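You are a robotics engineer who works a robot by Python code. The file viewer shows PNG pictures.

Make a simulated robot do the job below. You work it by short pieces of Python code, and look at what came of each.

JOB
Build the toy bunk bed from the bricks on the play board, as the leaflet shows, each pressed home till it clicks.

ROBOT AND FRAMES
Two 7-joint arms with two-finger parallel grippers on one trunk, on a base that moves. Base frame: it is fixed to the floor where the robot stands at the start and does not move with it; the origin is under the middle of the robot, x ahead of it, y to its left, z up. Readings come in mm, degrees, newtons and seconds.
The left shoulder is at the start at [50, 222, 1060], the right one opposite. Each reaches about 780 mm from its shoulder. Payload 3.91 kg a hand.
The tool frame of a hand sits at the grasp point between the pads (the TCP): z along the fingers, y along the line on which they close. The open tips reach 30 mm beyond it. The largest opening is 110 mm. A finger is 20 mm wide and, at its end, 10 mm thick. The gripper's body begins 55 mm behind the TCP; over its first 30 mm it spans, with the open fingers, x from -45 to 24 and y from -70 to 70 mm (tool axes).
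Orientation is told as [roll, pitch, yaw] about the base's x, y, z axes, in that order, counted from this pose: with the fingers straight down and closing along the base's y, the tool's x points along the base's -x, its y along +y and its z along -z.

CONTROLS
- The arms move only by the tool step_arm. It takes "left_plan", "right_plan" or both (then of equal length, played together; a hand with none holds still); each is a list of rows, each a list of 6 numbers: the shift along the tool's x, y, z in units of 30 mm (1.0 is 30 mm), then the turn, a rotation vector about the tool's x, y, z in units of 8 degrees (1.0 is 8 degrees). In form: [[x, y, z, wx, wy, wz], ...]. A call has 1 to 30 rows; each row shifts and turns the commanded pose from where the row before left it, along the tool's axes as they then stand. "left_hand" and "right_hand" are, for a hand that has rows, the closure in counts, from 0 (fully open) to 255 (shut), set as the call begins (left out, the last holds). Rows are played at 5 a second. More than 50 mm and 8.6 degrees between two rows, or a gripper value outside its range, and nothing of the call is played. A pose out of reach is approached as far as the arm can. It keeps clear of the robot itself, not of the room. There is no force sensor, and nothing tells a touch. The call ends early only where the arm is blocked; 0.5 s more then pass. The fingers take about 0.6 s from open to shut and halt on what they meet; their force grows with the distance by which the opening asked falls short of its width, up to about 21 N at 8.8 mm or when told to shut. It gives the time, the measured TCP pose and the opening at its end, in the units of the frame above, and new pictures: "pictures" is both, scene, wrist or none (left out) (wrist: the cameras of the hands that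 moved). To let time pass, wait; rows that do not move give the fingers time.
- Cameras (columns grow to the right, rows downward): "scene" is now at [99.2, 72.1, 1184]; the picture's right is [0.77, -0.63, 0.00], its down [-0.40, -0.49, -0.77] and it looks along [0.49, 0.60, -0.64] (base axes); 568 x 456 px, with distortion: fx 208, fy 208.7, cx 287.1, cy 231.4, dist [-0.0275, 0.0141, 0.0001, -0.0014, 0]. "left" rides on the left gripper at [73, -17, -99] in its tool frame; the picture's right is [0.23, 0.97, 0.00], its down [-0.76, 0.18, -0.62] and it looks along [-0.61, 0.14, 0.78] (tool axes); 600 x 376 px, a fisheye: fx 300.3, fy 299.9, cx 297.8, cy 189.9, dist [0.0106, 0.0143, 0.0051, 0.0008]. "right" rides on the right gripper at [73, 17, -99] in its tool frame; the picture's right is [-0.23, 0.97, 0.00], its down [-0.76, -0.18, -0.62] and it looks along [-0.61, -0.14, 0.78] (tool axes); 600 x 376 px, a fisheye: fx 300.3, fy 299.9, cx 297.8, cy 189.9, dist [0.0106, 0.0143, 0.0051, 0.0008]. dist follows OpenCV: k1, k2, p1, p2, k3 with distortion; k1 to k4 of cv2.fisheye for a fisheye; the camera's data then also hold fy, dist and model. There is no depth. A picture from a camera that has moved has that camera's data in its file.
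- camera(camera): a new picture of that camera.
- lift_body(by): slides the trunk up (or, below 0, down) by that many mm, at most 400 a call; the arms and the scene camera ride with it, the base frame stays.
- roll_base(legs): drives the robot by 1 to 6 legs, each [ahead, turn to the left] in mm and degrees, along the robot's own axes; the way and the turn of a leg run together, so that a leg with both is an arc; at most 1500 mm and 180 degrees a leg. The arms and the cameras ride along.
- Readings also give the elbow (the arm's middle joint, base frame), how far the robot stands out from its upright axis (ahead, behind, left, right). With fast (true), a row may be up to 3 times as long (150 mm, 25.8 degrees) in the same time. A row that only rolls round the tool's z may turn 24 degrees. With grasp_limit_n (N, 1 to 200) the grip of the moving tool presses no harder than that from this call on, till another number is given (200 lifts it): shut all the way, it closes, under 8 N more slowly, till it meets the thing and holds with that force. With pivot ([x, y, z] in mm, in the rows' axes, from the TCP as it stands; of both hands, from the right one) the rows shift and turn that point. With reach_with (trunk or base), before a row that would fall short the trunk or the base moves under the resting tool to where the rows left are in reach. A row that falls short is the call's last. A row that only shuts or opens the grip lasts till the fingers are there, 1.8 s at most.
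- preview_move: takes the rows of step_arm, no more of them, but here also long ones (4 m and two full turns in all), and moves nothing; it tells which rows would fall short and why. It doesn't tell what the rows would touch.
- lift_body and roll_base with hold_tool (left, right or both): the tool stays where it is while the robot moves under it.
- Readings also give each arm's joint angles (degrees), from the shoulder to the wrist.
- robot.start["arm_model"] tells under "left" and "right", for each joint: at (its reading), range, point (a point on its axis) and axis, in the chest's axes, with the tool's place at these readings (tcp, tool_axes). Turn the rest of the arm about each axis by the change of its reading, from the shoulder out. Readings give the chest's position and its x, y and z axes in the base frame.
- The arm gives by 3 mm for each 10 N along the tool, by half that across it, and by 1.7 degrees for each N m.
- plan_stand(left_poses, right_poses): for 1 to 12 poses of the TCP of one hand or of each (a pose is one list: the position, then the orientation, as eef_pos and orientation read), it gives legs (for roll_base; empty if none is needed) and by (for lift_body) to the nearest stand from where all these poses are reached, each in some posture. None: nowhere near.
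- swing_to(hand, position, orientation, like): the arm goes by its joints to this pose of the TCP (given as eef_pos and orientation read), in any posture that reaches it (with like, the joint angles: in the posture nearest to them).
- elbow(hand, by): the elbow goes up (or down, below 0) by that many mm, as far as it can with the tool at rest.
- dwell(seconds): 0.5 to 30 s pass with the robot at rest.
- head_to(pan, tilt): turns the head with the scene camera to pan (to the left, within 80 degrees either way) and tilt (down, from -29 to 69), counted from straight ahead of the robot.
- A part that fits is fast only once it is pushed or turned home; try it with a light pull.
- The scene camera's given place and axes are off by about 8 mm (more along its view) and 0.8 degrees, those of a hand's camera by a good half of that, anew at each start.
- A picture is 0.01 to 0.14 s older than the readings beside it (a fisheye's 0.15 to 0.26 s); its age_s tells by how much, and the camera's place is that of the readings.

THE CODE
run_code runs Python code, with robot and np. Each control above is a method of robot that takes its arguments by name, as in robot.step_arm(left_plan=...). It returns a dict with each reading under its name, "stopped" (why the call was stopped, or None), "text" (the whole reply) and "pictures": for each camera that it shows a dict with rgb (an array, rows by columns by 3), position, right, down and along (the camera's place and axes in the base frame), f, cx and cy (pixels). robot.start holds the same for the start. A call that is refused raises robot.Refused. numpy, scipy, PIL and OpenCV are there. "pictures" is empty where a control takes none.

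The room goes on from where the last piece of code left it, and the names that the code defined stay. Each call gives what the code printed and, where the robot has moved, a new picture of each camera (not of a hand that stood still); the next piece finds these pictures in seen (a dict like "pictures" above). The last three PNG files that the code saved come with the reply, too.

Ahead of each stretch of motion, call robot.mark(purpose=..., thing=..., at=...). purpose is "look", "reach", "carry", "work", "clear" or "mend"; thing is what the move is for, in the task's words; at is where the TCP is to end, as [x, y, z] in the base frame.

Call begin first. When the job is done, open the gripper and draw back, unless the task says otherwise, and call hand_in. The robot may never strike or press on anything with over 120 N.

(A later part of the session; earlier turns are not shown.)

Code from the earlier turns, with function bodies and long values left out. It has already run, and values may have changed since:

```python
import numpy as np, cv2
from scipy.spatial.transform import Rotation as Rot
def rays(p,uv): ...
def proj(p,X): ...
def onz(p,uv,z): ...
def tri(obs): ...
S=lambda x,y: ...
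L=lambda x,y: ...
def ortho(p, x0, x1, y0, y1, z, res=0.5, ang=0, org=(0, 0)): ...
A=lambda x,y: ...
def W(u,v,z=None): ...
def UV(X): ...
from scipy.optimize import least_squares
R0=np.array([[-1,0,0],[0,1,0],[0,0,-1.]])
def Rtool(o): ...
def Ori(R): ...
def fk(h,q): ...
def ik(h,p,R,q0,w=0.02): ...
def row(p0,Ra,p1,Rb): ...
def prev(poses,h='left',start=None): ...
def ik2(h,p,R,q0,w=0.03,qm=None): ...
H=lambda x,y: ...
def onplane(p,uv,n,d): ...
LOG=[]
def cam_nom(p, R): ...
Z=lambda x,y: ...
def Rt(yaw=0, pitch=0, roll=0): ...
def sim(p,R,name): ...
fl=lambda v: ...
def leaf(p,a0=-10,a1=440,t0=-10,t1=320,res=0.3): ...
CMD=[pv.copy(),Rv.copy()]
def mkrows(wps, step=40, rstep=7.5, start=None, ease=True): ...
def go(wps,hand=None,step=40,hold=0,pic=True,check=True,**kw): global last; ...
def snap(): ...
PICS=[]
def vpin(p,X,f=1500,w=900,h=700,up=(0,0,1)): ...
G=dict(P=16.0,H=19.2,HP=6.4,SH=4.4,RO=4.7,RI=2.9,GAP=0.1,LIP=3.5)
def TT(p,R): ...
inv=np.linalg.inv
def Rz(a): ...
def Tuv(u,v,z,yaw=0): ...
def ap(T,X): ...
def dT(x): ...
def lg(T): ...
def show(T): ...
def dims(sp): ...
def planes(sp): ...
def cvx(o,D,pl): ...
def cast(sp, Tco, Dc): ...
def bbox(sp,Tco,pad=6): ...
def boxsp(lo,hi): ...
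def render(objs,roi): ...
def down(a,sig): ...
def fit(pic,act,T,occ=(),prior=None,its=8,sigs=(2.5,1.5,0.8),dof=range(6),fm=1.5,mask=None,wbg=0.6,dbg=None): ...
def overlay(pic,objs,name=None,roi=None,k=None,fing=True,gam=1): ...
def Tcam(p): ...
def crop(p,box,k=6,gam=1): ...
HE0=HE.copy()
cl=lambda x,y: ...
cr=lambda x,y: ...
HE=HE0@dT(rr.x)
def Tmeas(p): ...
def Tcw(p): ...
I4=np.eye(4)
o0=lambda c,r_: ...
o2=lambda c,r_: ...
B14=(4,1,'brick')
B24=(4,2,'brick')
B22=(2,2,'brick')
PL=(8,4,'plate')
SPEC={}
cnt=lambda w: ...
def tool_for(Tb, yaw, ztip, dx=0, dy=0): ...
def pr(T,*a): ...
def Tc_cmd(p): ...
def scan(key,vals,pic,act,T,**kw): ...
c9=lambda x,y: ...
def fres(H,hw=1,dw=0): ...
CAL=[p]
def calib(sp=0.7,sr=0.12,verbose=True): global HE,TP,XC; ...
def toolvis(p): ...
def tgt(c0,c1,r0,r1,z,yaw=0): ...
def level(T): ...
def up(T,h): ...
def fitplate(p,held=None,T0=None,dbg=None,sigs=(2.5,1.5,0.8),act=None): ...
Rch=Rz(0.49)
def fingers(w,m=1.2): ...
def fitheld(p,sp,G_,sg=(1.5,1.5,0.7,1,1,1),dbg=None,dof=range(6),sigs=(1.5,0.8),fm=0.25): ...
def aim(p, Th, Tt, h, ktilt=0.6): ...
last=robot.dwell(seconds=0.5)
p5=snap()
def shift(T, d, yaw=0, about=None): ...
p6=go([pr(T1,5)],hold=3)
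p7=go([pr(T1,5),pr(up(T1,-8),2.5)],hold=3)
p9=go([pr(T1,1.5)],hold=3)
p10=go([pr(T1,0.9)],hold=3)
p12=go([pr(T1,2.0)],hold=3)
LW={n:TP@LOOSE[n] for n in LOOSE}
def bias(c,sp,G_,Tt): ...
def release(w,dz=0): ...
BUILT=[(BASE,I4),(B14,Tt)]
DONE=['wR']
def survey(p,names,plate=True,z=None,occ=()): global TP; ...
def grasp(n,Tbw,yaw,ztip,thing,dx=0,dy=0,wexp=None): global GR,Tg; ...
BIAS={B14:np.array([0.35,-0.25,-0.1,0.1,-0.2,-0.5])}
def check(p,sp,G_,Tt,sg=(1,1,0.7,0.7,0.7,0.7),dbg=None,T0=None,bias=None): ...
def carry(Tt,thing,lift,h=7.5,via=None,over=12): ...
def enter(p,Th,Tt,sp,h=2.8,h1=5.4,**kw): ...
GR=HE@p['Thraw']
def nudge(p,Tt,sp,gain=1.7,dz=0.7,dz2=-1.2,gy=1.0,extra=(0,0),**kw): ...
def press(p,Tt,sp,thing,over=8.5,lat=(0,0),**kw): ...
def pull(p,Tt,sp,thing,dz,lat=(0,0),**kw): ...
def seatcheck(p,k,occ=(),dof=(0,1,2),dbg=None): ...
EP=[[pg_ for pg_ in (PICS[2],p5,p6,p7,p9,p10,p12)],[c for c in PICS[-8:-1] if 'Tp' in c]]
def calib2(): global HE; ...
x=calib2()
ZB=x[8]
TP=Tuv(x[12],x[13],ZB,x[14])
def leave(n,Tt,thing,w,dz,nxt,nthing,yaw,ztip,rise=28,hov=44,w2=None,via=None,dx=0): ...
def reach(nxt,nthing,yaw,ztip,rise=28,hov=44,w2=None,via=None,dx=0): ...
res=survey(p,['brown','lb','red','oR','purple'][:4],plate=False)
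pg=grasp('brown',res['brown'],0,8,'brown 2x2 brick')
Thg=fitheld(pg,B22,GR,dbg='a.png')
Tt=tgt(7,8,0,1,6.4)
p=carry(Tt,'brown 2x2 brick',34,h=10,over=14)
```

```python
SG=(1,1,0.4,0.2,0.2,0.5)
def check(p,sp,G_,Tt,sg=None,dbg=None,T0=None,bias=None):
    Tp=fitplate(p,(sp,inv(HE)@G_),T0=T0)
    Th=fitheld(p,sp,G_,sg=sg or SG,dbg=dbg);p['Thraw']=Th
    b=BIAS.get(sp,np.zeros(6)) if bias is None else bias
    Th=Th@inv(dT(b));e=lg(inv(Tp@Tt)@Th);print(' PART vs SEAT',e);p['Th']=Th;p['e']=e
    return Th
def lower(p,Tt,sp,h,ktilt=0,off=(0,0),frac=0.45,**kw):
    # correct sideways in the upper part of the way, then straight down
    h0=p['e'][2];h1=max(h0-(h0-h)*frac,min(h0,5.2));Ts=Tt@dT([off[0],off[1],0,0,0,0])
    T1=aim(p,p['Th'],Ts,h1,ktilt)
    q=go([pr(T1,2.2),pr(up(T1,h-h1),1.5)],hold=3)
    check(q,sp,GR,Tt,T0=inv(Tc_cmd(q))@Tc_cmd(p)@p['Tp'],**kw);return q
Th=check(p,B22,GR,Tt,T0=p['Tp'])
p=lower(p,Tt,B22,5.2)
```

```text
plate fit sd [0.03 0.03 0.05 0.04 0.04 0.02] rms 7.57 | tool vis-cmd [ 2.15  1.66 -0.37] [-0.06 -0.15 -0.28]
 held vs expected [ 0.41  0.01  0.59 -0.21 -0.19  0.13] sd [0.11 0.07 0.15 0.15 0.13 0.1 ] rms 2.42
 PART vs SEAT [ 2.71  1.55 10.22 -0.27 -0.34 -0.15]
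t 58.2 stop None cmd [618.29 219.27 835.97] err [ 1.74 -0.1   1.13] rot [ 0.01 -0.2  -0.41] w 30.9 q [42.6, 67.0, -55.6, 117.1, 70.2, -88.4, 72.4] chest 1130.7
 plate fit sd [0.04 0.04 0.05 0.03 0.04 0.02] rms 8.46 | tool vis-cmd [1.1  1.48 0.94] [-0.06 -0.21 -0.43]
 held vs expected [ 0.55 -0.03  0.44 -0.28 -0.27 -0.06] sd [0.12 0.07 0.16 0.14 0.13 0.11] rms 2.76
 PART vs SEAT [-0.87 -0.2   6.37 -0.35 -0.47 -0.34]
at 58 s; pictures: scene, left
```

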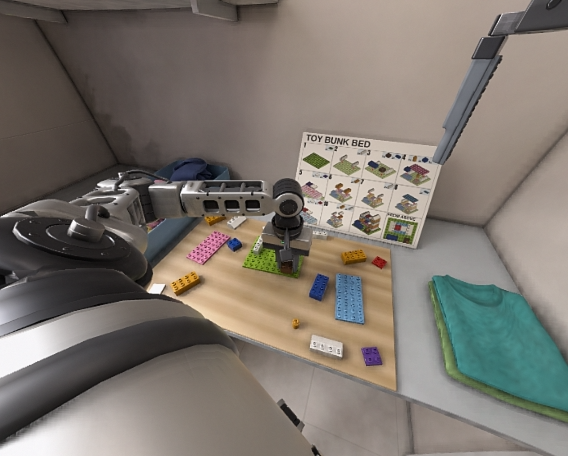

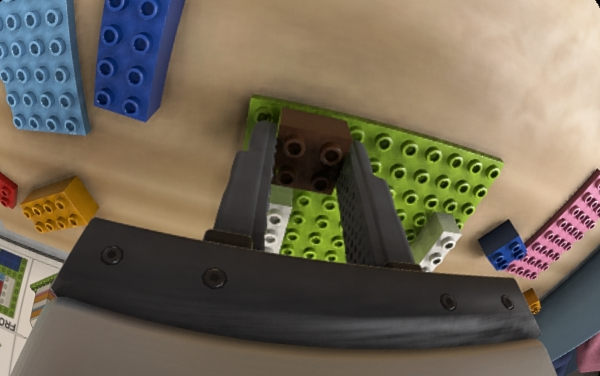

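```python
for c in PICS[-9:]:
    a,b,_=fk('left',c['q']);ft=TT(Rch@a+[97,165,1129.2],Rch@b)
    # joint error that would explain the pose error
    print(c['q'],'fk-cmd',UV(ft[:3,3]-c['cmd'][0]),UV(np.degrees(Rot.from_matrix(ft[:3,:3]@c['cmd'][1].T).as_rotvec())),'meas',UV(c['meas'][0]-c['cmd'][0]),*(['vis',UV(toolvis(c)[:3,3]-c['cmd'][0])] if 'Tp' in c else []))
for e in LOG[-14:]: print(e['r']['t'],e['r']['chest position'],e['r']['right_eef_pos'],e['r']['trunk travel left (down, up)'],e['r']['chest axes'][2],e['r']['right_joint angles'])
```

```text
[35.4, 78.2, -47.9, 102.9, 77.5, -80.7, 49.0] fk-cmd [-0.51  0.27  1.36] [ 0.21 -0.06 -0.17] meas [1.1  0.68 1.84] vis [0.51 0.44 1.2 ]
[35.4, 78.1, -47.9, 103.0, 77.4, -80.8, 49.7] fk-cmd [ 0.27 -0.26  1.67] [ 0.25 -0.04  0.04] meas [1.16 0.12 1.44] vis [ 1.04 -0.32  1.59]
[35.1, 78.6, -47.9, 103.2, 77.6, -80.4, 49.5] fk-cmd [-0.35  0.51  0.6 ] [ 0.27 -0.07 -0.04] meas [ 0.39 -1.15  0.84] vis [ 1.28 -0.66  0.4 ]
[34.8, 77.9, -48.0, 102.4, 77.1, -80.1, 49.4] fk-cmd [0.52 0.65 7.36] [ 0.26 -0.02  0.13] meas [0.59 0.86 8.73] vis [ 0.77 -0.14  7.96]
[35.0, 78.0, -47.9, 102.9, 77.1, -80.5, 49.7] fk-cmd [-0.86 -0.25  0.01] [ 0.35 -0.06  0.03] meas [-0.2  -1.   -0.67] vis [ 0.35  0.18 -1.84]
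[59.9, 22.4, -64.8, 93.5, 62.3, -102.8, 80.3] fk-cmd [-0.99  2.27 -0.15] [-0.1  -0.14  0.18] meas [-0.52  2.33 -0.78]
[57.6, 22.2, -68.1, 90.6, 60.0, -97.6, 78.6] fk-cmd [-1.1   1.35 -1.46] [ 0.01 -0.05 -0.05] meas [ 0.54  1.5  -0.16]
[43.1, 67.3, -55.3, 116.6, 70.8, -88.8, 71.7] fk-cmd [ 0.73  1.   -1.55] [ 0.08 -0.16 -0.16] meas [1.98 0.73 1.22] vis [ 2.15  1.66 -0.37]
[42.6, 67.0, -55.6, 117.1, 70.2, -88.4, 72.4] fk-cmd [-0.5   0.01 -0.18] [-0.04 -0.15 -0.39] meas [ 1.74 -0.1   1.13] vis [1.1  1.48 0.94]
37.2 [97.5, 164.9, 1129.2] [437.5, 189.8, 1202.6] [-372.0, 110.0] [0.0, 0.0, 1.0] [121.3, 7.8, -75.8, 84.0, -59.3, 109.3, -94.5]
39.5 [97.5, 164.9, 1129.2] [437.5, 189.8, 1202.6] [-372.0, 110.0] [0.0, 0.0, 1.0] [121.3, 7.8, -75.8, 84.0, -59.3, 109.3, -94.5]
41.0 [97.5, 164.9, 1129.2] [437.5, 189.8, 1202.6] [-372.0, 110.0] [0.0, 0.0, 1.0] [121.3, 7.8, -75.8, 84.0, -59.3, 109.3, -94.5]
42.7 [97.4, 164.8, 1129.3] [437.4, 189.6, 1202.5] [-372.0, 110.0] [-0.0001, -0.0002, 1.0] [121.3, 7.8, -75.8, 84.0, -59.3, 109.3, -94.5]
43.8 [97.5, 164.9, 1129.2] [437.5, 189.8, 1202.6] [-372.0, 110.0] [0.0, 0.0, 1.0] [121.3, 7.8, -75.8, 84.0, -59.3, 109.3, -94.5]
45.7 [96.2, 164.0, 1128.2] [436.3, 188.7, 1203.0] [-372.0, 110.0] [-0.0013, -0.001, 1.0] [121.2, 7.8, -75.8, 84.0, -59.3, 109.3, -94.5]
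47.0 [99.0, 165.5, 1128.4] [437.3, 191.9, 1202.6] [-372.0, 110.0] [0.0, 0.0, 1.0] [121.3, 7.8, -75.7, 83.9, -59.3, 109.3, -94.5]
47.6 [99.0, 165.5, 1128.4] [437.3, 191.9, 1202.4] [-372.0, 110.0] [0.0001, 0.0001, 1.0] [121.3, 7.8, -75.8, 84.0, -59.3, 109.3, -94.5]
48.3 [99.0, 165.4, 1128.5] [437.3, 191.8, 1202.4] [-372.0, 110.0] [0.0, 0.0, 1.0] [121.3, 7.8, -75.8, 84.0, -59.3, 109.3, -94.5]
51.6 [98.7, 164.9, 1128.9] [437.3, 191.8, 1202.4] [-372.0, 110.0] [0.0, 0.0, 1.0] [121.2, 7.8, -75.8, 84.1, -59.3, 109.2, -94.5]
52.6 [98.7, 164.8, 1128.7] [437.3, 191.8, 1202.4] [-372.0, 110.0] [0.0, 0.0, 1.0] [121.2, 7.8, -75.8, 84.0, -59.3, 109.3, -94.5]
53.4 [98.7, 164.8, 1128.7] [437.2, 191.8, 1202.4] [-372.0, 110.0] [0.0, 0.0, 1.0] [121.2, 7.8, -75.8, 84.0, -59.3, 109.3, -94.5]
56.7 [98.5, 165.4, 1130.7] [437.3, 191.8, 1202.4] [-372.0, 110.0] [0.0, 0.0, 1.0] [121.1, 7.9, -75.8, 84.2, -59.3, 109.1, -94.5]
58.2 [98.5, 165.4, 1130.7] [437.3, 191.8, 1202.4] [-372.0, 110.0] [0.0, 0.0, 1.0] [121.1, 7.9, -75.8, 84.2, -59.3, 109.1, -94.5]
at 58 s; pictures: none, as the robot has not moved
```

```python
p=lower(p,Tt,B22,2.8,frac=0.4)
```

```text
t 59.5 stop None cmd [619.15 219.51 832.39] err [ 0.93 -0.68  1.11] rot [ 0.01 -0.2  -0.25] w 30.9 q [42.3, 66.8, -55.8, 116.7, 69.8, -88.0, 72.7] chest 1130.7
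 plate fit sd [0.04 0.04 0.05 0.03 0.04 0.03] rms 7.12 | tool vis-cmd [0.99 1.28 0.88] [-0.09 -0.22 -0.28]
 held vs expected [ 0.39 -0.03  0.63 -0.23 -0.2  -0.03] sd [0.13 0.07 0.16 0.15 0.13 0.11] rms 2.39
 PART vs SEAT [-0.28 -0.22  2.93 -0.33 -0.42  0.18]
at 60 s; pictures: scene, left
```

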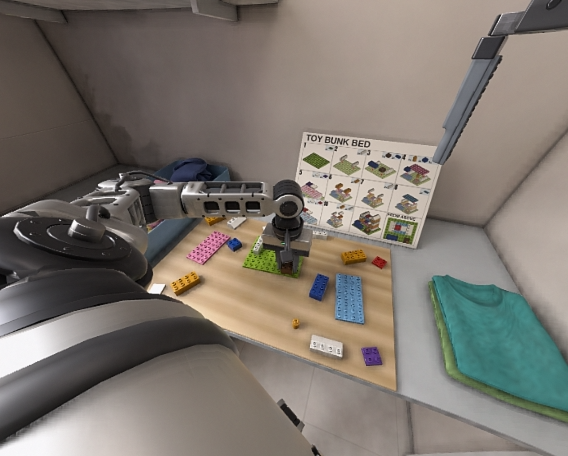

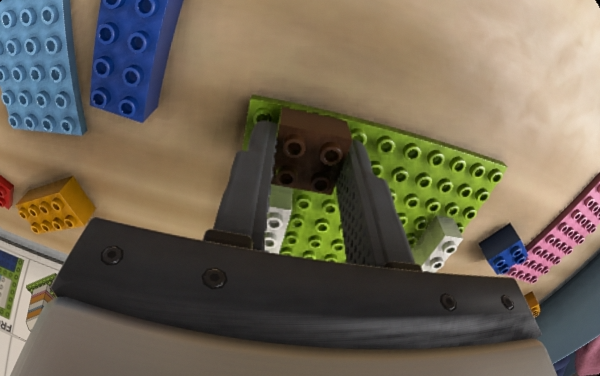

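```python
def press(p,Tt,sp,thing,over=8.5,lat=(0,0),**kw):
    T0=TT(*CMD);h=p['e'][2];free=(toolvis(p)[:3,3]-p['cmd'][0])[2]
    robot.mark(purpose='work',thing='press '+thing+' home',at=fl(up(T0,-h)[:3,3]))
    w=([pr(up(T0,-1.3),1.3)] if h>3.2 else [])+[pr(shift(T0,[lat[0],lat[1],-h-over]),2.8)]
    q=go(w,hold=3)
    check(q,sp,GR,Tt,T0=p['Tp']@TT([0,0,h],np.eye(3)),**kw)
    q['defl']=(toolvis(q)[:3,3]-q['cmd'][0])[2]-free;print(' force about',round(q['defl']/0.3),'N');return q
p=press(p,Tt,B22,'brown 2x2 brick',8.5)
if p['e'][2]<0.5:
    p,Th=pull(p,Tt,B22,'brown 2x2 brick',p['defl']+1.3)
```

```text
t 61.2 stop None cmd [619.15 219.51 820.97] err [ 0.76 -0.82 12.33] rot [ 0.03 -0.6  -0.25] w 30.9 q [42.1, 66.7, -55.7, 116.4, 69.4, -87.9, 72.7] chest 1131.1
 plate fit sd [0.04 0.04 0.05 0.03 0.04 0.02] rms 7.58 | tool vis-cmd [ 0.77  1.14 12.22] [-0.07 -0.52 -0.23]
 held vs expected [ 0.48  0.01  0.53 -0.24 -0.2  -0.04] sd [0.13 0.07 0.16 0.15 0.13 0.11] rms 2.58
 PART vs SEAT [-0.21 -0.3   2.73 -0.33 -0.72  0.22]
 force about 38 N
at 61 s; pictures: scene
```

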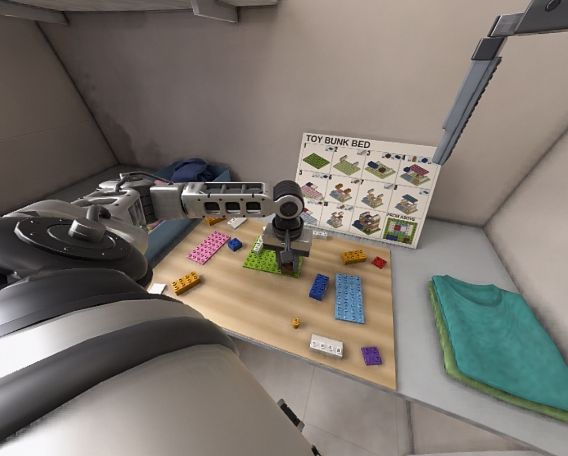

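```python
iH=[k for k,c in enumerate(PICS) if c['w']>40 and c['w']<50][0];pH=PICS[iH];pG=PICS[iH+1]
pW=[c for c in PICS if 35<c['w']<36][-1]
def lin(c,g):
    return dict(c,rgb=((c['rgb']/255.)**g*255*(1.0 if g==1 else 1.5)).astype(np.float32))
def zfit(c,n,T0):
    T,i=fit(c,[(SPEC[n],I4)],T0,dof=(0,1,2,5),sigs=(1.5,0.8),its=6);return (Tc_cmd(c)@T)[2,3],i['mad']
for g in (1,2.2):
  for gap in (0.1,0.3):
    G['GAP']=gap;o=[]
    for c,ns in ((pH,['lb','brown','b24']),(pW,['pink','wL','oF','b22','tB']),(CAL[0],['lb','wR','oR'])):
        zz=[zfit(lin(c,g),n,inv(Tc_cmd(c))@LW[n]) for n in ns]
        o+=['|']+['%s %.2f (%.1f)'%(n,z-(0 if k==0 else zz[0][0]),m) for k,(n,(z,m)) in enumerate(zip(ns,zz))]
    print(g,gap,*o)
G['GAP']=0.1
Tl,i=fit(pG,[(PL,I4)],inv(Tc_cmd(pG))@LW['lb'],sigs=(2.5,1.5,0.8),dof=(0,1,2,5));print('lb in grasp pic',show(Tc_cmd(pG)@Tl),i['sd'],'brown fit z',(Tc_cmd(pG)@Thg)[2,3])
```

```text
1 0.1 | lb 786.25 (16.5) brown -1.14 (6.0) b24 -0.52 (11.3) | pink 785.33 (14.1) wL -0.65 (14.9) oF 0.01 (16.4) b22 -1.62 (7.9) tB 0.23 (7.2) | lb 787.73 (10.5) wR -0.95 (11.5) oR -1.11 (8.5)
1 0.3 | lb 786.31 (16.6) brown 0.06 (5.9) b24 0.01 (11.2) | pink 785.32 (14.1) wL -0.02 (14.9) oF 0.34 (15.6) b22 -0.26 (7.8) tB 2.28 (7.3) | lb 788.05 (10.5) wR -0.69 (11.3) oR -1.03 (8.5)
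2.2 0.1 | lb 786.29 (24.4) brown -0.32 (3.3) b24 0.19 (11.7) | pink 785.02 (22.1) wL -0.47 (25.7) oF -0.01 (28.7) b22 0.05 (7.8) tB -0.04 (13.2) | lb 787.56 (15.6) wR -0.79 (15.9) oR -0.64 (8.1)
2.2 0.3 | lb 786.40 (24.4) brown 1.01 (3.3) b24 0.63 (11.7) | pink 785.17 (22.1) wL 0.04 (24.9) oF 0.30 (27.5) b22 1.02 (7.8) tB 1.92 (13.3) | lb 787.86 (15.3) wR -0.51 (15.4) oR -0.64 (8.2)
lb in grasp pic [587.69  50.52 787.68   0.     0.     5.43] [0.01 0.02 0.03 0.   0.   0.01] brown fit z 786.3478617989156
at 61 s; pictures: none, as the robot has not moved
```

```python
src=open('vis.py').read()
src=src.replace("img0=pic['rgb'].astype(np.float32)","img0=((pic['rgb']/255.)**2.2*500).astype(np.float32)")
src=src.replace("w0=w.copy();gain=","sw=((cv2.GaussianBlur(I.mean(-1),(0,0),1.5)[ok]+12)/100.)**-0.5*0.6;w=w*sw**2;w0=w.copy();gain=")
src=src.replace("rn=np.linalg.norm(res,axis=1);sc_=max(np.median(rn)*2.5,6)\n            if _<3","rn=np.linalg.norm(res,axis=1)*sw;sc_=max(np.median(rn)*2.5,6)\n            if _<3")
src=src.replace("s2=(w3*res.ravel()**2).sum()/w3.sum()","s2=(w3*res.ravel()**2).sum()/(3*(w/sw**2).sum())")
src=src.replace("o=np.hstack([I,np.where(ok[...,None],syn,0)]);","o=(np.clip(np.hstack([I,np.where(ok[...,None],syn,0)]),0,500)/500)**(1/2.6)*255;")
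open('vis.py','w').write(src)
exec(src[src.index('def fit('):src.index('def overlay')])
o=[]
for c,ns in ((pH,['lb','brown','b24']),(pG,['lb','brown']),(pW,['pink','wL','oF','b22','tB']),(CAL[0],['lb','wR','oR'])):
    zz=[zfit(c,n,inv(Tc_cmd(c))@LW[n]) for n in ns]
    o+=['|']+['%s %.2f (%.1f)'%(n,z-(0 if k==0 else zz[0][0]),m) for k,(n,(z,m)) in enumerate(zip(ns,zz))]
print(*o)
Thg=fitheld(pG,B22,GR,sg=(2,2,2,.2,.2,.5));print('brown z at grasp',(Tc_cmd(pG)@Thg)[2,3])
check(p,B22,GR,Tt,T0=p['Tp'],sg=(2,2,2,.2,.2,.5),dbg='a.png')
# seated white bricks again
sv=BUILT
for c,B_,T_ in ((p12,BUILT[:1],BUILT[1][1]),([c for c in PICS if 'lift' in c][0],BUILT[:2],BUILT[2][1])):
    BUILT=B_;check(dict(c),B14,HE@c['Tp']@T_,T_,T0=c['Tp'],sg=(2,2,2,.2,.2,1),bias=np.zeros(6))
BUILT=sv
```

```text
| lb 786.26 (18.4) brown -0.26 (4.6) b24 0.20 (10.9) | lb 787.68 (14.9) brown -0.69 (2.4) | pink 785.04 (14.4) wL -0.60 (16.7) oF -0.01 (17.9) b22 0.13 (7.7) tB 0.07 (8.4) | lb 787.54 (11.6) wR -0.87 (12.2) oR -0.63 (8.4)
 held vs expected [ 0.19 -0.08  1.29 -0.32 -0.53  0.03] sd [0.06 0.05 0.09 0.12 0.09 0.08] rms 1.33
brown z at grasp 787.0439649995361
 plate fit sd [0.04 0.04 0.05 0.04 0.04 0.03] rms 7.51 | tool vis-cmd [ 0.71  1.08 12.11] [-0.02 -0.59 -0.22]
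 held vs expected [ 0.1  -0.07  1.32 -0.22 -0.39 -0.04] sd [0.12 0.07 0.15 0.14 0.13 0.11] rms 1.52
 PART vs SEAT [-0.62 -0.4   3.41 -0.26 -0.98  0.23]
 plate fit sd [0.01 0.02 0.04 0.03 0.02 0.01] rms 10.39 | tool vis-cmd [ 0.74 -0.67  7.89] [ 0.07 -0.16  0.16]
 held vs expected [ 0.65 -0.15 -0.9  -0.02 -0.09 -0.57] sd [0.18 0.1  0.25 0.19 0.17 0.12] rms 8.73
 PART vs SEAT [ 0.65 -0.15 -1.13  0.1   0.02 -0.55]
 plate fit sd [0.01 0.01 0.02 0.03 0.03 0.01] rms 7.7 | tool vis-cmd [ 0.37  0.17 -1.92] [ 0.39 -0.08 -0.06]
 held vs expected [ 0.76  0.12 -1.45 -0.02 -0.1  -0.37] sd [0.17 0.1  0.25 0.18 0.18 0.13] rms 11.29
 PART vs SEAT [ 0.79  0.08 -1.54 -0.08 -0.12 -0.4 ]
at 61 s; pictures: a.png
```

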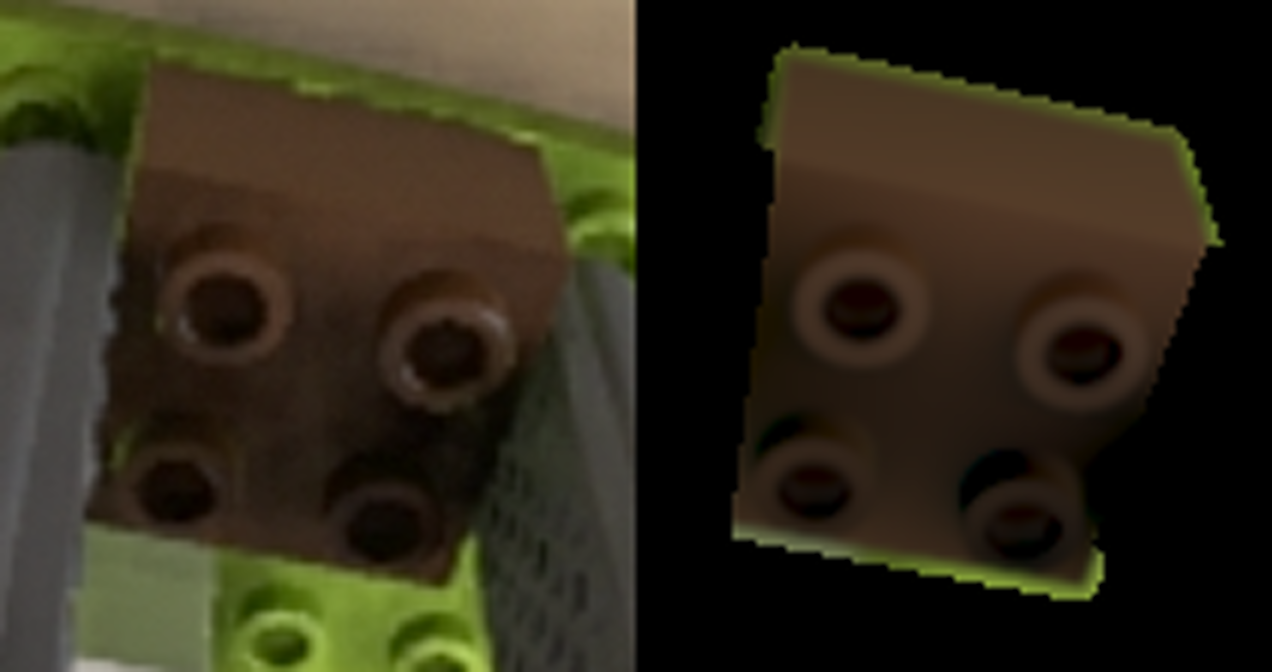

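```python
G.update(GAP=0.22,RI=3.05,RO=4.55)
sv=BUILT
for c,B_,T_ in ((p12,BUILT[:1],BUILT[1][1]),([c for c in PICS if 'lift' in c][0],BUILT[:2],BUILT[2][1])):
    BUILT=B_;check(dict(c),B14,HE@c['Tp']@T_,T_,T0=c['Tp'],sg=(2,2,2,.2,.2,1),bias=np.zeros(6))
BUILT=sv
check(p,B22,GR,Tt,T0=p['Tp'],sg=(2,2,2,.2,.2,.5))
GR=HE@p['Thraw']
e=p['e'];assert -1.5<e[0]<-0.4 and -1<e[1]<0
T0=TT(*CMD);T1=shift(T0,[0,0,10.6]);T2=shift(T1,[-1.5*e[0],-1.5*e[1],0.2])
p=go([pr(T1,4),pr(T2,0.8)],hold=3);check(p,B22,GR,Tt)
```

```text
plate fit sd [0.01 0.02 0.04 0.03 0.02 0.01] rms 10.01 | tool vis-cmd [ 0.73 -0.64  7.87] [ 0.06 -0.19  0.15]
 held vs expected [ 0.32 -0.26 -0.27 -0.   -0.03 -0.48] sd [0.17 0.09 0.24 0.19 0.17 0.12] rms 8.46
 PART vs SEAT [ 0.33 -0.24 -0.52  0.1   0.05 -0.47]
 plate fit sd [0.01 0.01 0.02 0.03 0.03 0.01] rms 7.49 | tool vis-cmd [ 0.4   0.17 -1.96] [ 0.39 -0.03 -0.05]
 held vs expected [ 0.49  0.02 -0.91 -0.04 -0.05 -0.33] sd [0.16 0.1  0.23 0.18 0.17 0.13] rms 10.94
 PART vs SEAT [ 0.52 -0.01 -1.04 -0.1  -0.03 -0.35]
 plate fit sd [0.04 0.04 0.05 0.03 0.04 0.03] rms 7.24 | tool vis-cmd [ 0.76  1.15 12.03] [-0.02 -0.6  -0.23]
 held vs expected [-0.21 -0.14  1.83 -0.21 -0.3   0.04] sd [0.11 0.07 0.15 0.14 0.12 0.1 ] rms 1.5
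 PART vs SEAT [-0.87 -0.42  3.85 -0.26 -0.91  0.29]
t 62.9 stop None cmd [620.42 220.18 831.77] err [-0.34 -1.36  1.63] rot [ 0.01 -0.2  -0.25] w 30.9 q [42.1, 66.8, -55.6, 116.7, 69.7, -88.0, 72.7] chest 1130.6
 plate fit sd [0.04 0.04 0.05 0.04 0.04 0.03] rms 7.08 | tool vis-cmd [-0.31  0.67  1.25] [-0.03 -0.33 -0.3 ]
 held vs expected [ 0.04 -0.06  0.02 -0.11 -0.14 -0.03] sd [0.1  0.07 0.14 0.14 0.12 0.11] rms 1.46
 PART vs SEAT [-0.79 -0.28  3.88 -0.36 -0.77  0.2 ]
at 63 s; pictures: scene
```

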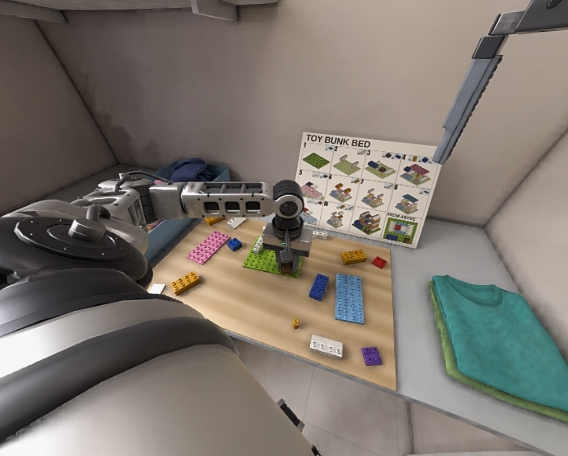

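```python
T1=shift(TT(*CMD),[0.4,0.1,0.8])
p=go([pr(T1,0.8)],hold=3);Th=check(p,B22,GR,Tt,T0=PICS[-2]['Tp'])
```

```text
t 64.0 stop None cmd [620.82 220.3  832.57] err [-0.35 -0.22  0.93] rot [ 0.11 -0.3  -0.15] w 30.9 q [42.2, 66.7, -55.6, 116.4, 69.8, -88.1, 72.5] chest 1130.6
 plate fit sd [0.04 0.04 0.05 0.03 0.04 0.03] rms 7.77 | tool vis-cmd [0.21 1.05 0.42] [ 0.01 -0.17 -0.27]
 held vs expected [-0.06 -0.11  0.11 -0.16 -0.08 -0.05] sd [0.1  0.07 0.13 0.14 0.12 0.1 ] rms 1.59
 PART vs SEAT [-0.06  0.16  3.94 -0.36 -0.55  0.21]
at 64 s; pictures: scene
```

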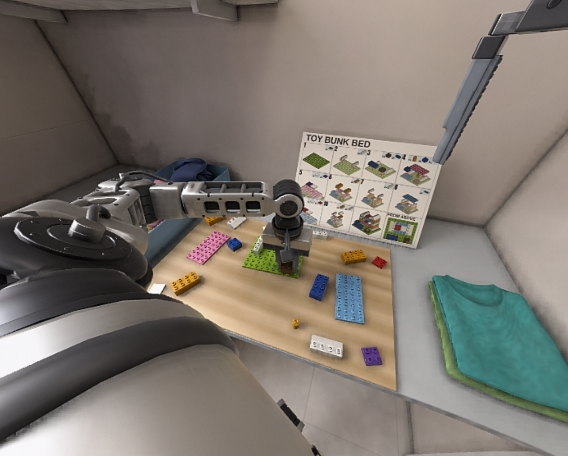

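```python
p=press(p,Tt,B22,'brown 2x2 brick',8.5)
if p['e'][2]<0.5:
    p,Th=pull(p,Tt,B22,'brown 2x2 brick',p['defl']+1.3)
```

```text
t 65.7 stop None cmd [620.82 220.3  820.12] err [-0.03 -0.93  9.38] rot [-0.09 -0.21 -0.25] w 30.9 q [41.6, 66.5, -55.7, 115.8, 69.2, -87.4, 72.1] chest 1130.6
 plate fit sd [0.04 0.04 0.05 0.03 0.04 0.03] rms 7.59 | tool vis-cmd [0.48 0.91 8.67] [-0.04 -0.35 -0.42]
 held vs expected [ 0.28  0.02 -0.25 -0.06 -0.3  -0.02] sd [0.09 0.06 0.13 0.14 0.11 0.1 ] rms 1.51
 PART vs SEAT [ 0.67  0.09 -0.6  -0.32 -0.95  0.09]
 force about 28 N
t 67.0 stop None cmd [620.82 220.3  829.68] err [ 0.22  0.72 -0.18] rot [ 0.   -0.1  -0.35] w 30.9 q [41.6, 66.8, -55.6, 116.2, 69.5, -87.5, 72.2] chest 1130.9
 plate fit sd [0.04 0.04 0.05 0.03 0.04 0.02] rms 7.48 | tool vis-cmd [ 0.49  0.89 -0.86] [-0.02 -0.35 -0.41]
 held vs expected [ 0.3   0.02 -0.27 -0.08 -0.28 -0.05] sd [0.09 0.07 0.13 0.14 0.11 0.1 ] rms 1.5
 PART vs SEAT [ 0.69  0.09 -0.6  -0.32 -0.92  0.06]
 plate lifted [-1.12 -0.5   0.61  0.04  0.35  0.41]
at 67 s; pictures: scene, left
```

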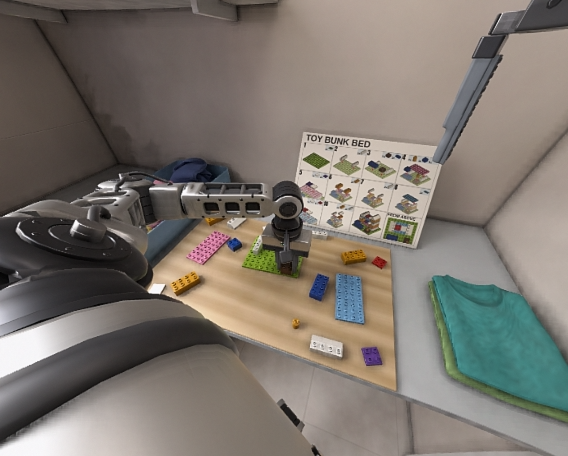

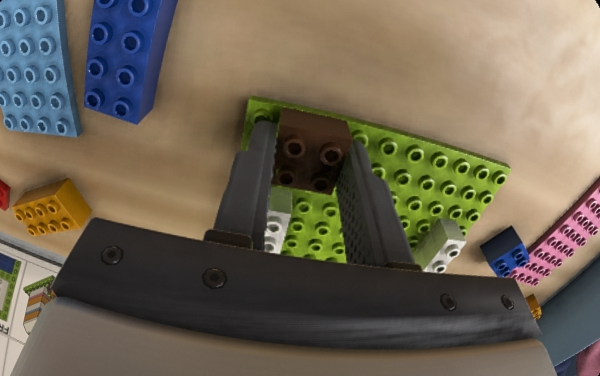

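```python
BT=np.array([0.3,0,-0.4,0,0,0])   # fit bias, in axes of a part held at yaw 0
BIAS={B14:np.array([0.35,-0.12,-0.7,0,0,-0.4])}
def check(p,sp,G_,Tt,sg=None,dbg=None,T0=None,bias=None):
    Tp=fitplate(p,(sp,inv(HE)@G_),T0=T0)
    Th=fitheld(p,sp,G_,sg=sg or SG,dbg=dbg);p['Thraw']=Th
    b=(BIAS.get(sp,BT) if bias is None else bias).copy()
    b[:3]=(HE@Th)[:3,:3].T@R0@b[:3]
    Th=Th@inv(dT(b));e=lg(inv(Tp@Tt)@Th);print(' PART vs SEAT',e);p['Th']=Th;p['e']=e
    return Th
SG=(1,1,0.8,0.2,0.2,0.5)
def settle(p):
    global TP
    TP=level(Tc_cmd(p)@p['Tp']);TP[2,3]=ZB
settle(p)
p=leave('brown',Tt,'brown 2x2 brick',44,-1.0,'b24','blue 2x4 brick',0,8,rise=28)
res=survey(p,['b24','lb'],plate=True)
```

```text
t 67.4 stop None cmd [620.82 220.3  828.68] err [-0.08  0.09  0.52] rot [-0.09 -0.21 -0.15] w 30.9 q [41.6, 66.6, -55.6, 116.1, 69.3, -87.6, 72.3] chest 1131.0
t 68.0 stop None cmd [620.82 220.3  828.68] err [-0.13  0.    0.72] rot [-0.09 -0.21 -0.15] w 44.4 q [41.7, 66.6, -55.6, 116.1, 69.3, -87.6, 72.3] chest 1131.0
t 69.9 stop None cmd [591.69 126.65 860.58] err [ 0.91 -0.45 -0.58] rot [ 0.02  0.1  -0.4 ] w 44.4 q [51.6, 49.8, -59.5, 116.8, 68.5, -99.7, 75.3] chest 1130.3
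 plate [664.99 270.48 786.13   0.1   -0.11   2.85] [0.07 0.1  0.09 0.04 0.03 0.03] 7.02
  b24 [589.73 126.71 786.46  -7.77] [0.05 0.03 0.11 0.05] 3.69 was [591.69 126.65  -8.5 ]
  lb [587.87  51.52 785.66   5.73] [0.02 0.03 0.06 0.02] 7.1 was [588.56  50.18   5.29]
 board z 786.11 -> b24 [589.87 126.75 786.11  -0.    -0.    -7.76]
at 70 s; pictures: scene, left, a.png
```

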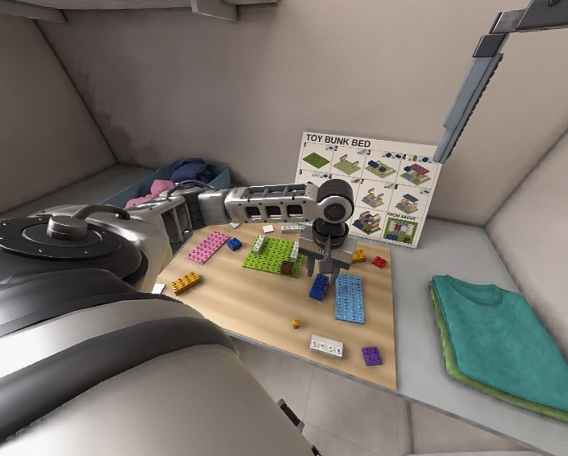

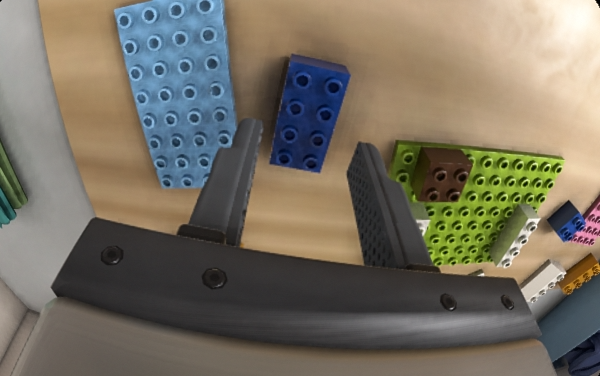

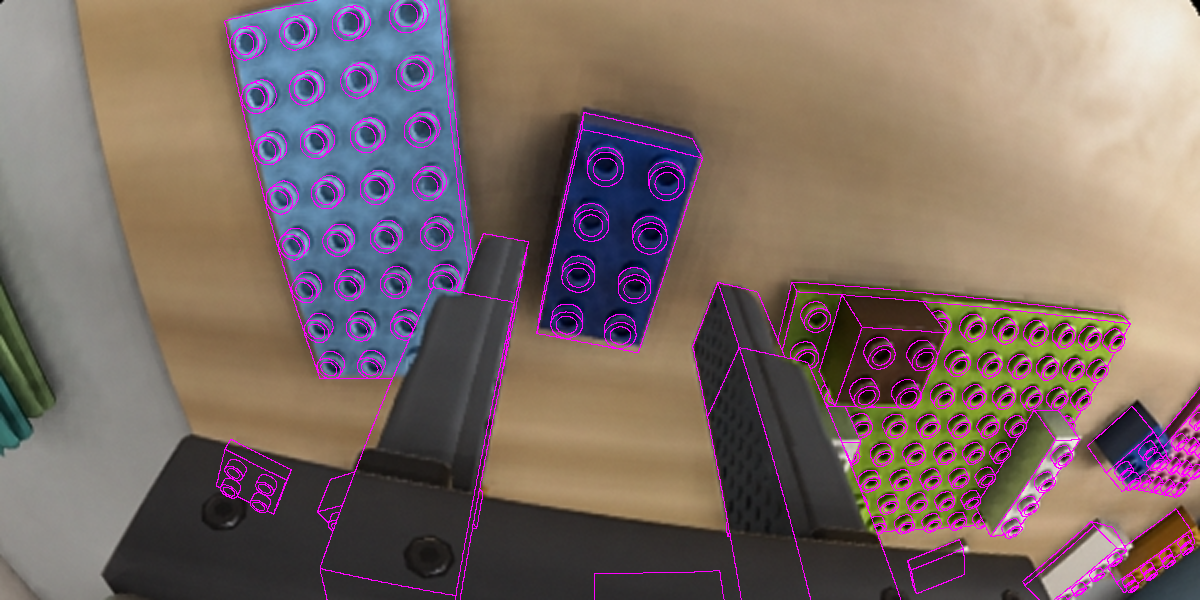

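```python
def carry(Tt,thing,lift,h=8,via=None,over=12):
    Tpl=TP@Tt@inv(GR);T0=TT(*CMD)
    robot.mark(purpose='carry',thing=thing,at=fl(Tpl[:3,3]))
    w=[pr(up(T0,lift),19)]+([pr(v,35) for v in via] if via else [])+[pr(up(Tpl,h+over),34),pr(up(Tpl,h+3),11),pr(up(Tpl,h),1.5)]
    return go(w,hold=3)
pg=grasp('b24',res['b24'],0,8,'blue 2x4 brick')
Thg=fitheld(pg,B24,GR,sg=SG)
assert 28<last['left_width']<34
Tt=tgt(1,4,0,1,6.4,-90)
p=carry(Tt,'blue 2x4 brick',38,h=8,over=24)
Th=check(p,B24,GR,Tt,dbg='b.png')
overlay(p,[(sp,p['Tp']@L_) for sp,L_ in BUILT]+[(B24,p['Thraw'])],'c.png',(200,0,600,270),3)
```

```text
t 70.9 stop None cmd [589.87 126.75 824.11] err [ 0.22 -0.67  0.89] rot [ 0.04  0.3  -0.24] w 44.4 q [47.6, 49.4, -61.7, 114.7, 63.9, -95.3, 74.8] chest 1130.3
t 71.7 stop None cmd [589.87 126.75 824.11] err [ 0.49 -0.58  0.89] rot [ 0.03  0.2  -0.14] w 30.7 q [47.6, 49.4, -61.7, 114.6, 63.9, -95.3, 74.8] chest 1130.3
 held vs expected [-0.13 -0.15  0.3  -0.22 -0.41 -0.27] sd [0.06 0.05 0.09 0.12 0.08 0.05] rms 2.71
t 75.8 stop None cmd [615.46 300.05 838.98] err [-0.33 -0.83  1.12] rot [-0.2   0.09  0.25] w 30.7 q [41.1, 84.3, -59.2, 119.2, 77.3, -76.6, -26.4] chest 1130.3
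 plate fit sd [0.04 0.03 0.06 0.04 0.04 0.02] rms 8.27 | tool vis-cmd [-0.67 -0.06  0.3 ] [-0.29  0.07  0.51]
 held vs expected [ 0.08 -0.16 -0.17  0.03 -0.45 -0.11] sd [0.07 0.06 0.1  0.14 0.09 0.05] rms 4.03
 PART vs SEAT [ 0.01 -0.88  8.53 -0.05 -0.74  0.4 ]
at 76 s; pictures: scene, left, b.png, c.png
```

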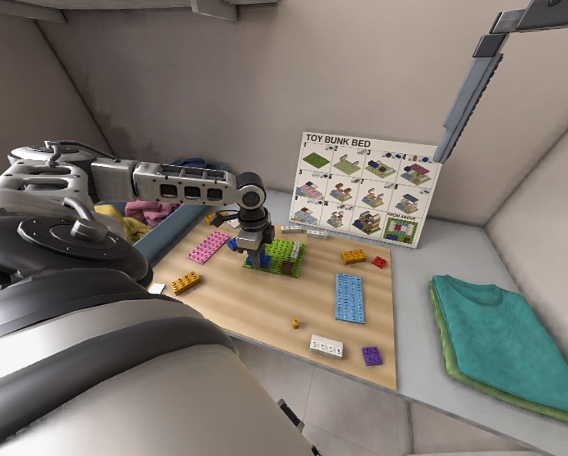

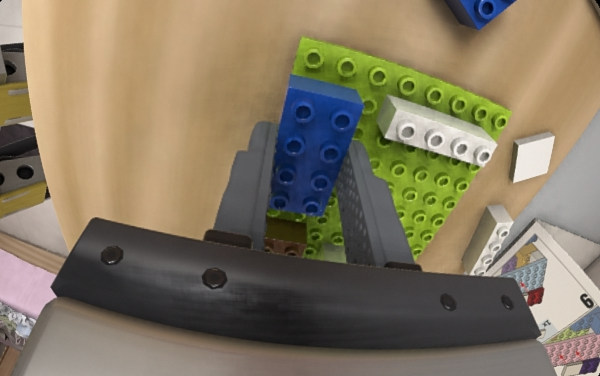

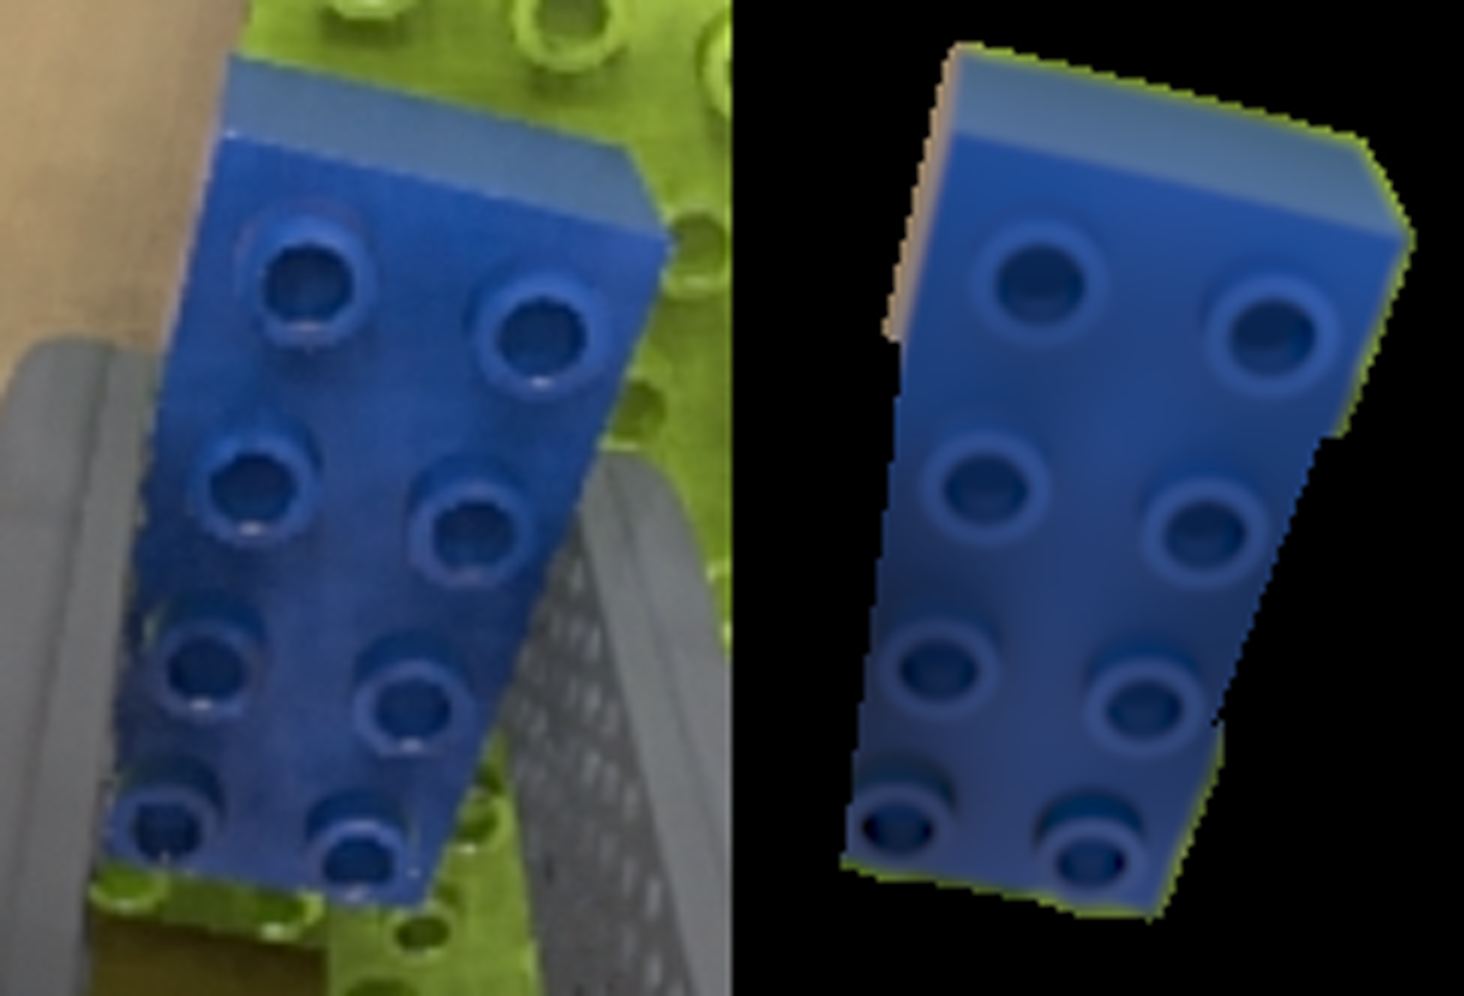

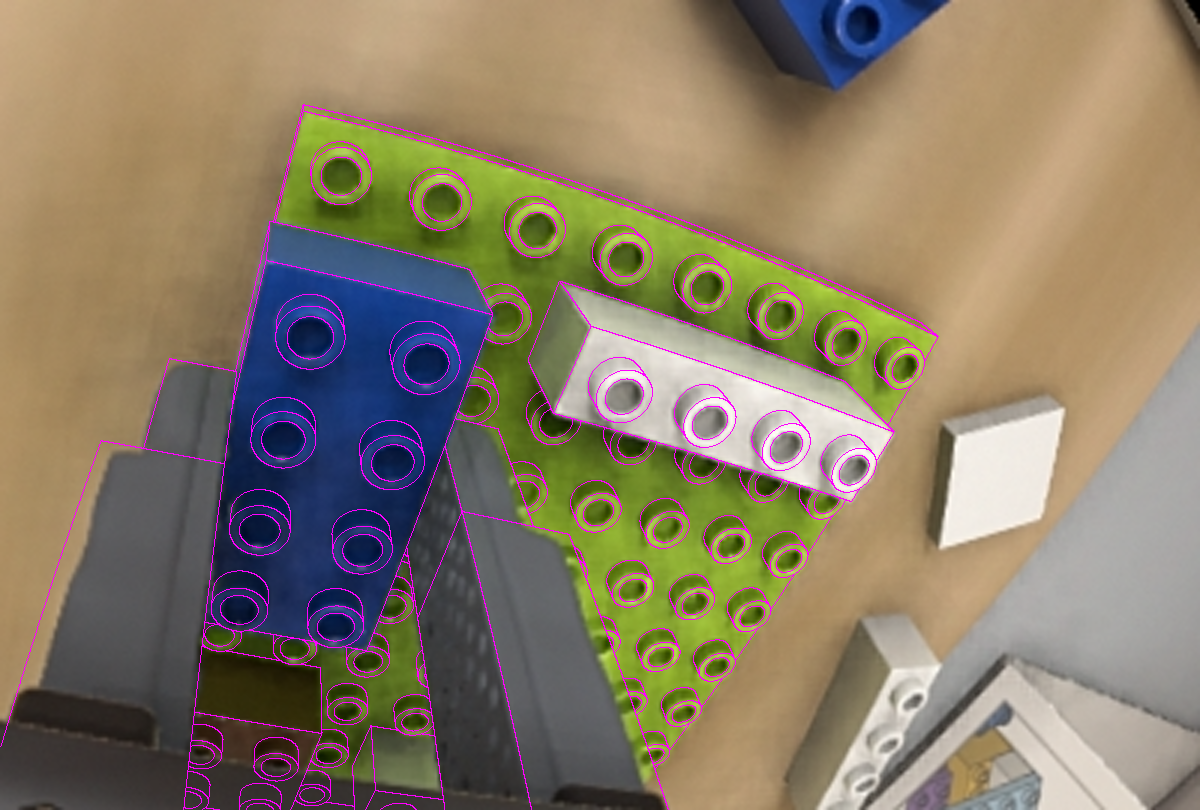

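```python
GR=HE@p['Thraw']
p=lower(p,Tt,B24,2.8,frac=0.4)
```

```text
t 77.5 stop None cmd [616.34 300.11 833.25] err [ 0.84 -0.32  0.85] rot [-0.1   0.1   0.05] w 30.7 q [40.7, 83.8, -59.6, 118.6, 76.7, -76.0, -26.9] chest 1130.3
 plate fit sd [0.04 0.03 0.05 0.03 0.04 0.02] rms 8.1 | tool vis-cmd [-0.53 -0.26  1.06] [-0.27  0.15  0.43]
 held vs expected [ 0.03 -0.    0.07  0.03 -0.17 -0.02] sd [0.07 0.06 0.1  0.14 0.09 0.05] rms 3.82
 PART vs SEAT [ 0.21  0.07  3.63 -0.11 -0.89 -0.1 ]
at 78 s; pictures: scene, left
```

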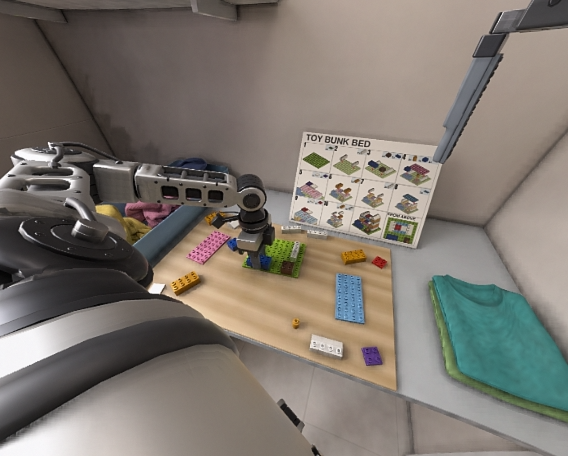

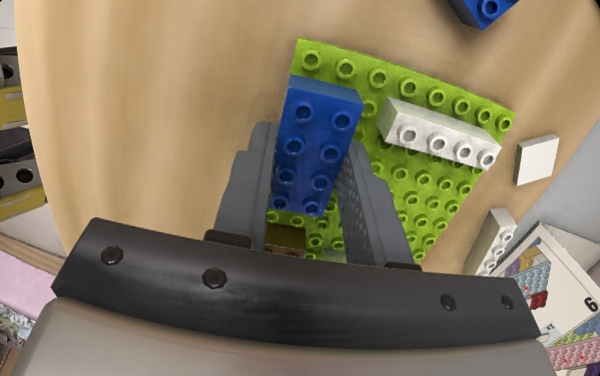

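```python
p=press(p,Tt,B24,'blue 2x4 brick',9.5)
if p['e'][2]<0.45:
    p,Th=pull(p,Tt,B24,'blue 2x4 brick',p['defl']+1.5)
```

```text
t 79.4 stop None cmd [616.34 300.11 820.12] err [-0.15 -0.06 11.78] rot [-0.09 -0.3   0.15] w 30.7 q [40.1, 83.6, -59.8, 118.2, 76.1, -75.2, -27.0] chest 1129.0
 plate fit sd [0.04 0.03 0.05 0.03 0.03 0.02] rms 8.57 | tool vis-cmd [-0.6  -0.34 10.29] [-0.32 -0.09  0.44]
 held vs expected [-0.03 -0.04  0.19 -0.13  0.13  0.02] sd [0.07 0.06 0.1  0.13 0.09 0.05] rms 4.03
 PART vs SEAT [ 0.25  0.12 -0.15 -0.03 -0.64 -0.05]
 force about 31 N
t 80.7 stop None cmd [616.34 300.11 830.85] err [0.16 0.57 0.95] rot [-0.01  0.2   0.05] w 30.7 q [40.2, 83.8, -59.6, 118.4, 76.5, -75.6, -27.1] chest 1129.6
 plate fit sd [0.04 0.03 0.05 0.03 0.03 0.02] rms 7.22 | tool vis-cmd [-0.62 -0.34 -0.43] [-0.32 -0.1   0.44]
 held vs expected [-0.03 -0.01  0.19 -0.1   0.11  0.03] sd [0.07 0.06 0.1  0.13 0.09 0.05] rms 3.23
 PART vs SEAT [ 0.26  0.13 -0.14  0.01 -0.66 -0.05]
 plate lifted [ 0.34  0.19  0.19  0.33  0.08 -0.44]
at 81 s; pictures: scene, left
```

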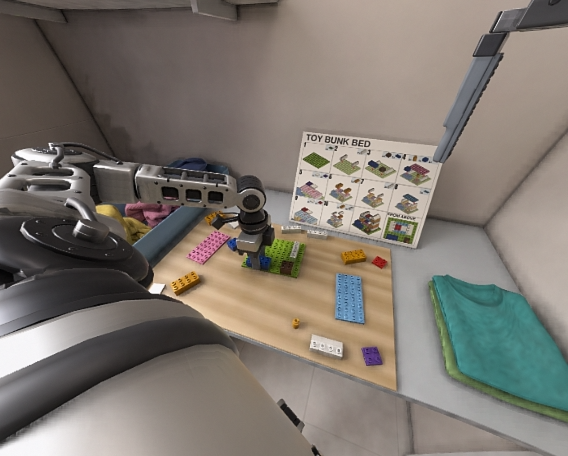

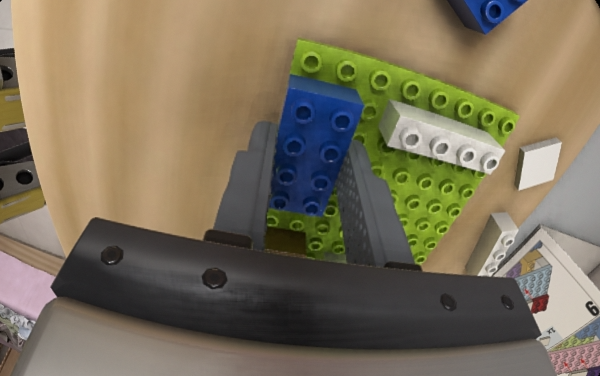

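```python
settle(p)
LW['rnd']=TT(LW['rnd'][:3,3],TP[:3,:3])
p=leave('b24',Tt,'blue 2x4 brick',40,-0.8,'rnd','round orange brick',-90,7,rise=30,w2=32)
res=survey(p,['rnd','sF','lb'],plate=False)
```

```text
t 81.0 stop None cmd [616.34 300.11 830.05] err [0.25 0.52 1.75] rot [-0.01  0.2   0.05] w 30.7 q [40.2, 83.8, -59.6, 118.4, 76.5, -75.6, -27.1] chest 1129.6
t 81.6 stop None cmd [616.34 300.11 830.05] err [0.92 0.53 0.75] rot [-0.01  0.2   0.05] w 40.7 q [40.2, 83.6, -59.6, 118.2, 76.4, -75.7, -27.1] chest 1129.6
t 84.1 stop None cmd [483.99 160.22 860.58] err [1.33 0.61 0.72] rot [ 0.1  -0.1  -0.31] w 31.7 q [47.6, 57.5, -65.8, 140.7, 66.5, -98.3, 14.3] chest 1129.4
  rnd [481.79 159.31 786.21   2.41] [0.12 0.42 0.9  0.  ] 4.01 was [483.99 160.22   2.41]
Traceback (most recent call last):
  File "code66", line 5, in <module>
    res=survey(p,['rnd','sF','lb'],plate=False)
  File "code43", line 10, in survey
    T0=Ti@LW[n];T,i=fit(p,[(SPEC[n],I4)],T0,dof=(0,1,2) if n=='rnd' else (0,1,2,5),sigs=(2.5,1.5,0.8),prior=(T0,[4,4,2,1,1,4]),occ=occ)
                    ~~~^^^^^^^^^^^^^^^^^^^^^^^^^^^^^^^^^^^^^^^^^^^^^^^^^^^^^^^^^^^^^^^^^^^^^^^^^^^^^^^^^^^^^^^^^^^^^^^^^^^^^^^^^^^^^^^^
ValueError: need at least one array to stack
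at 84 s; pictures: scene, left, a.png
```

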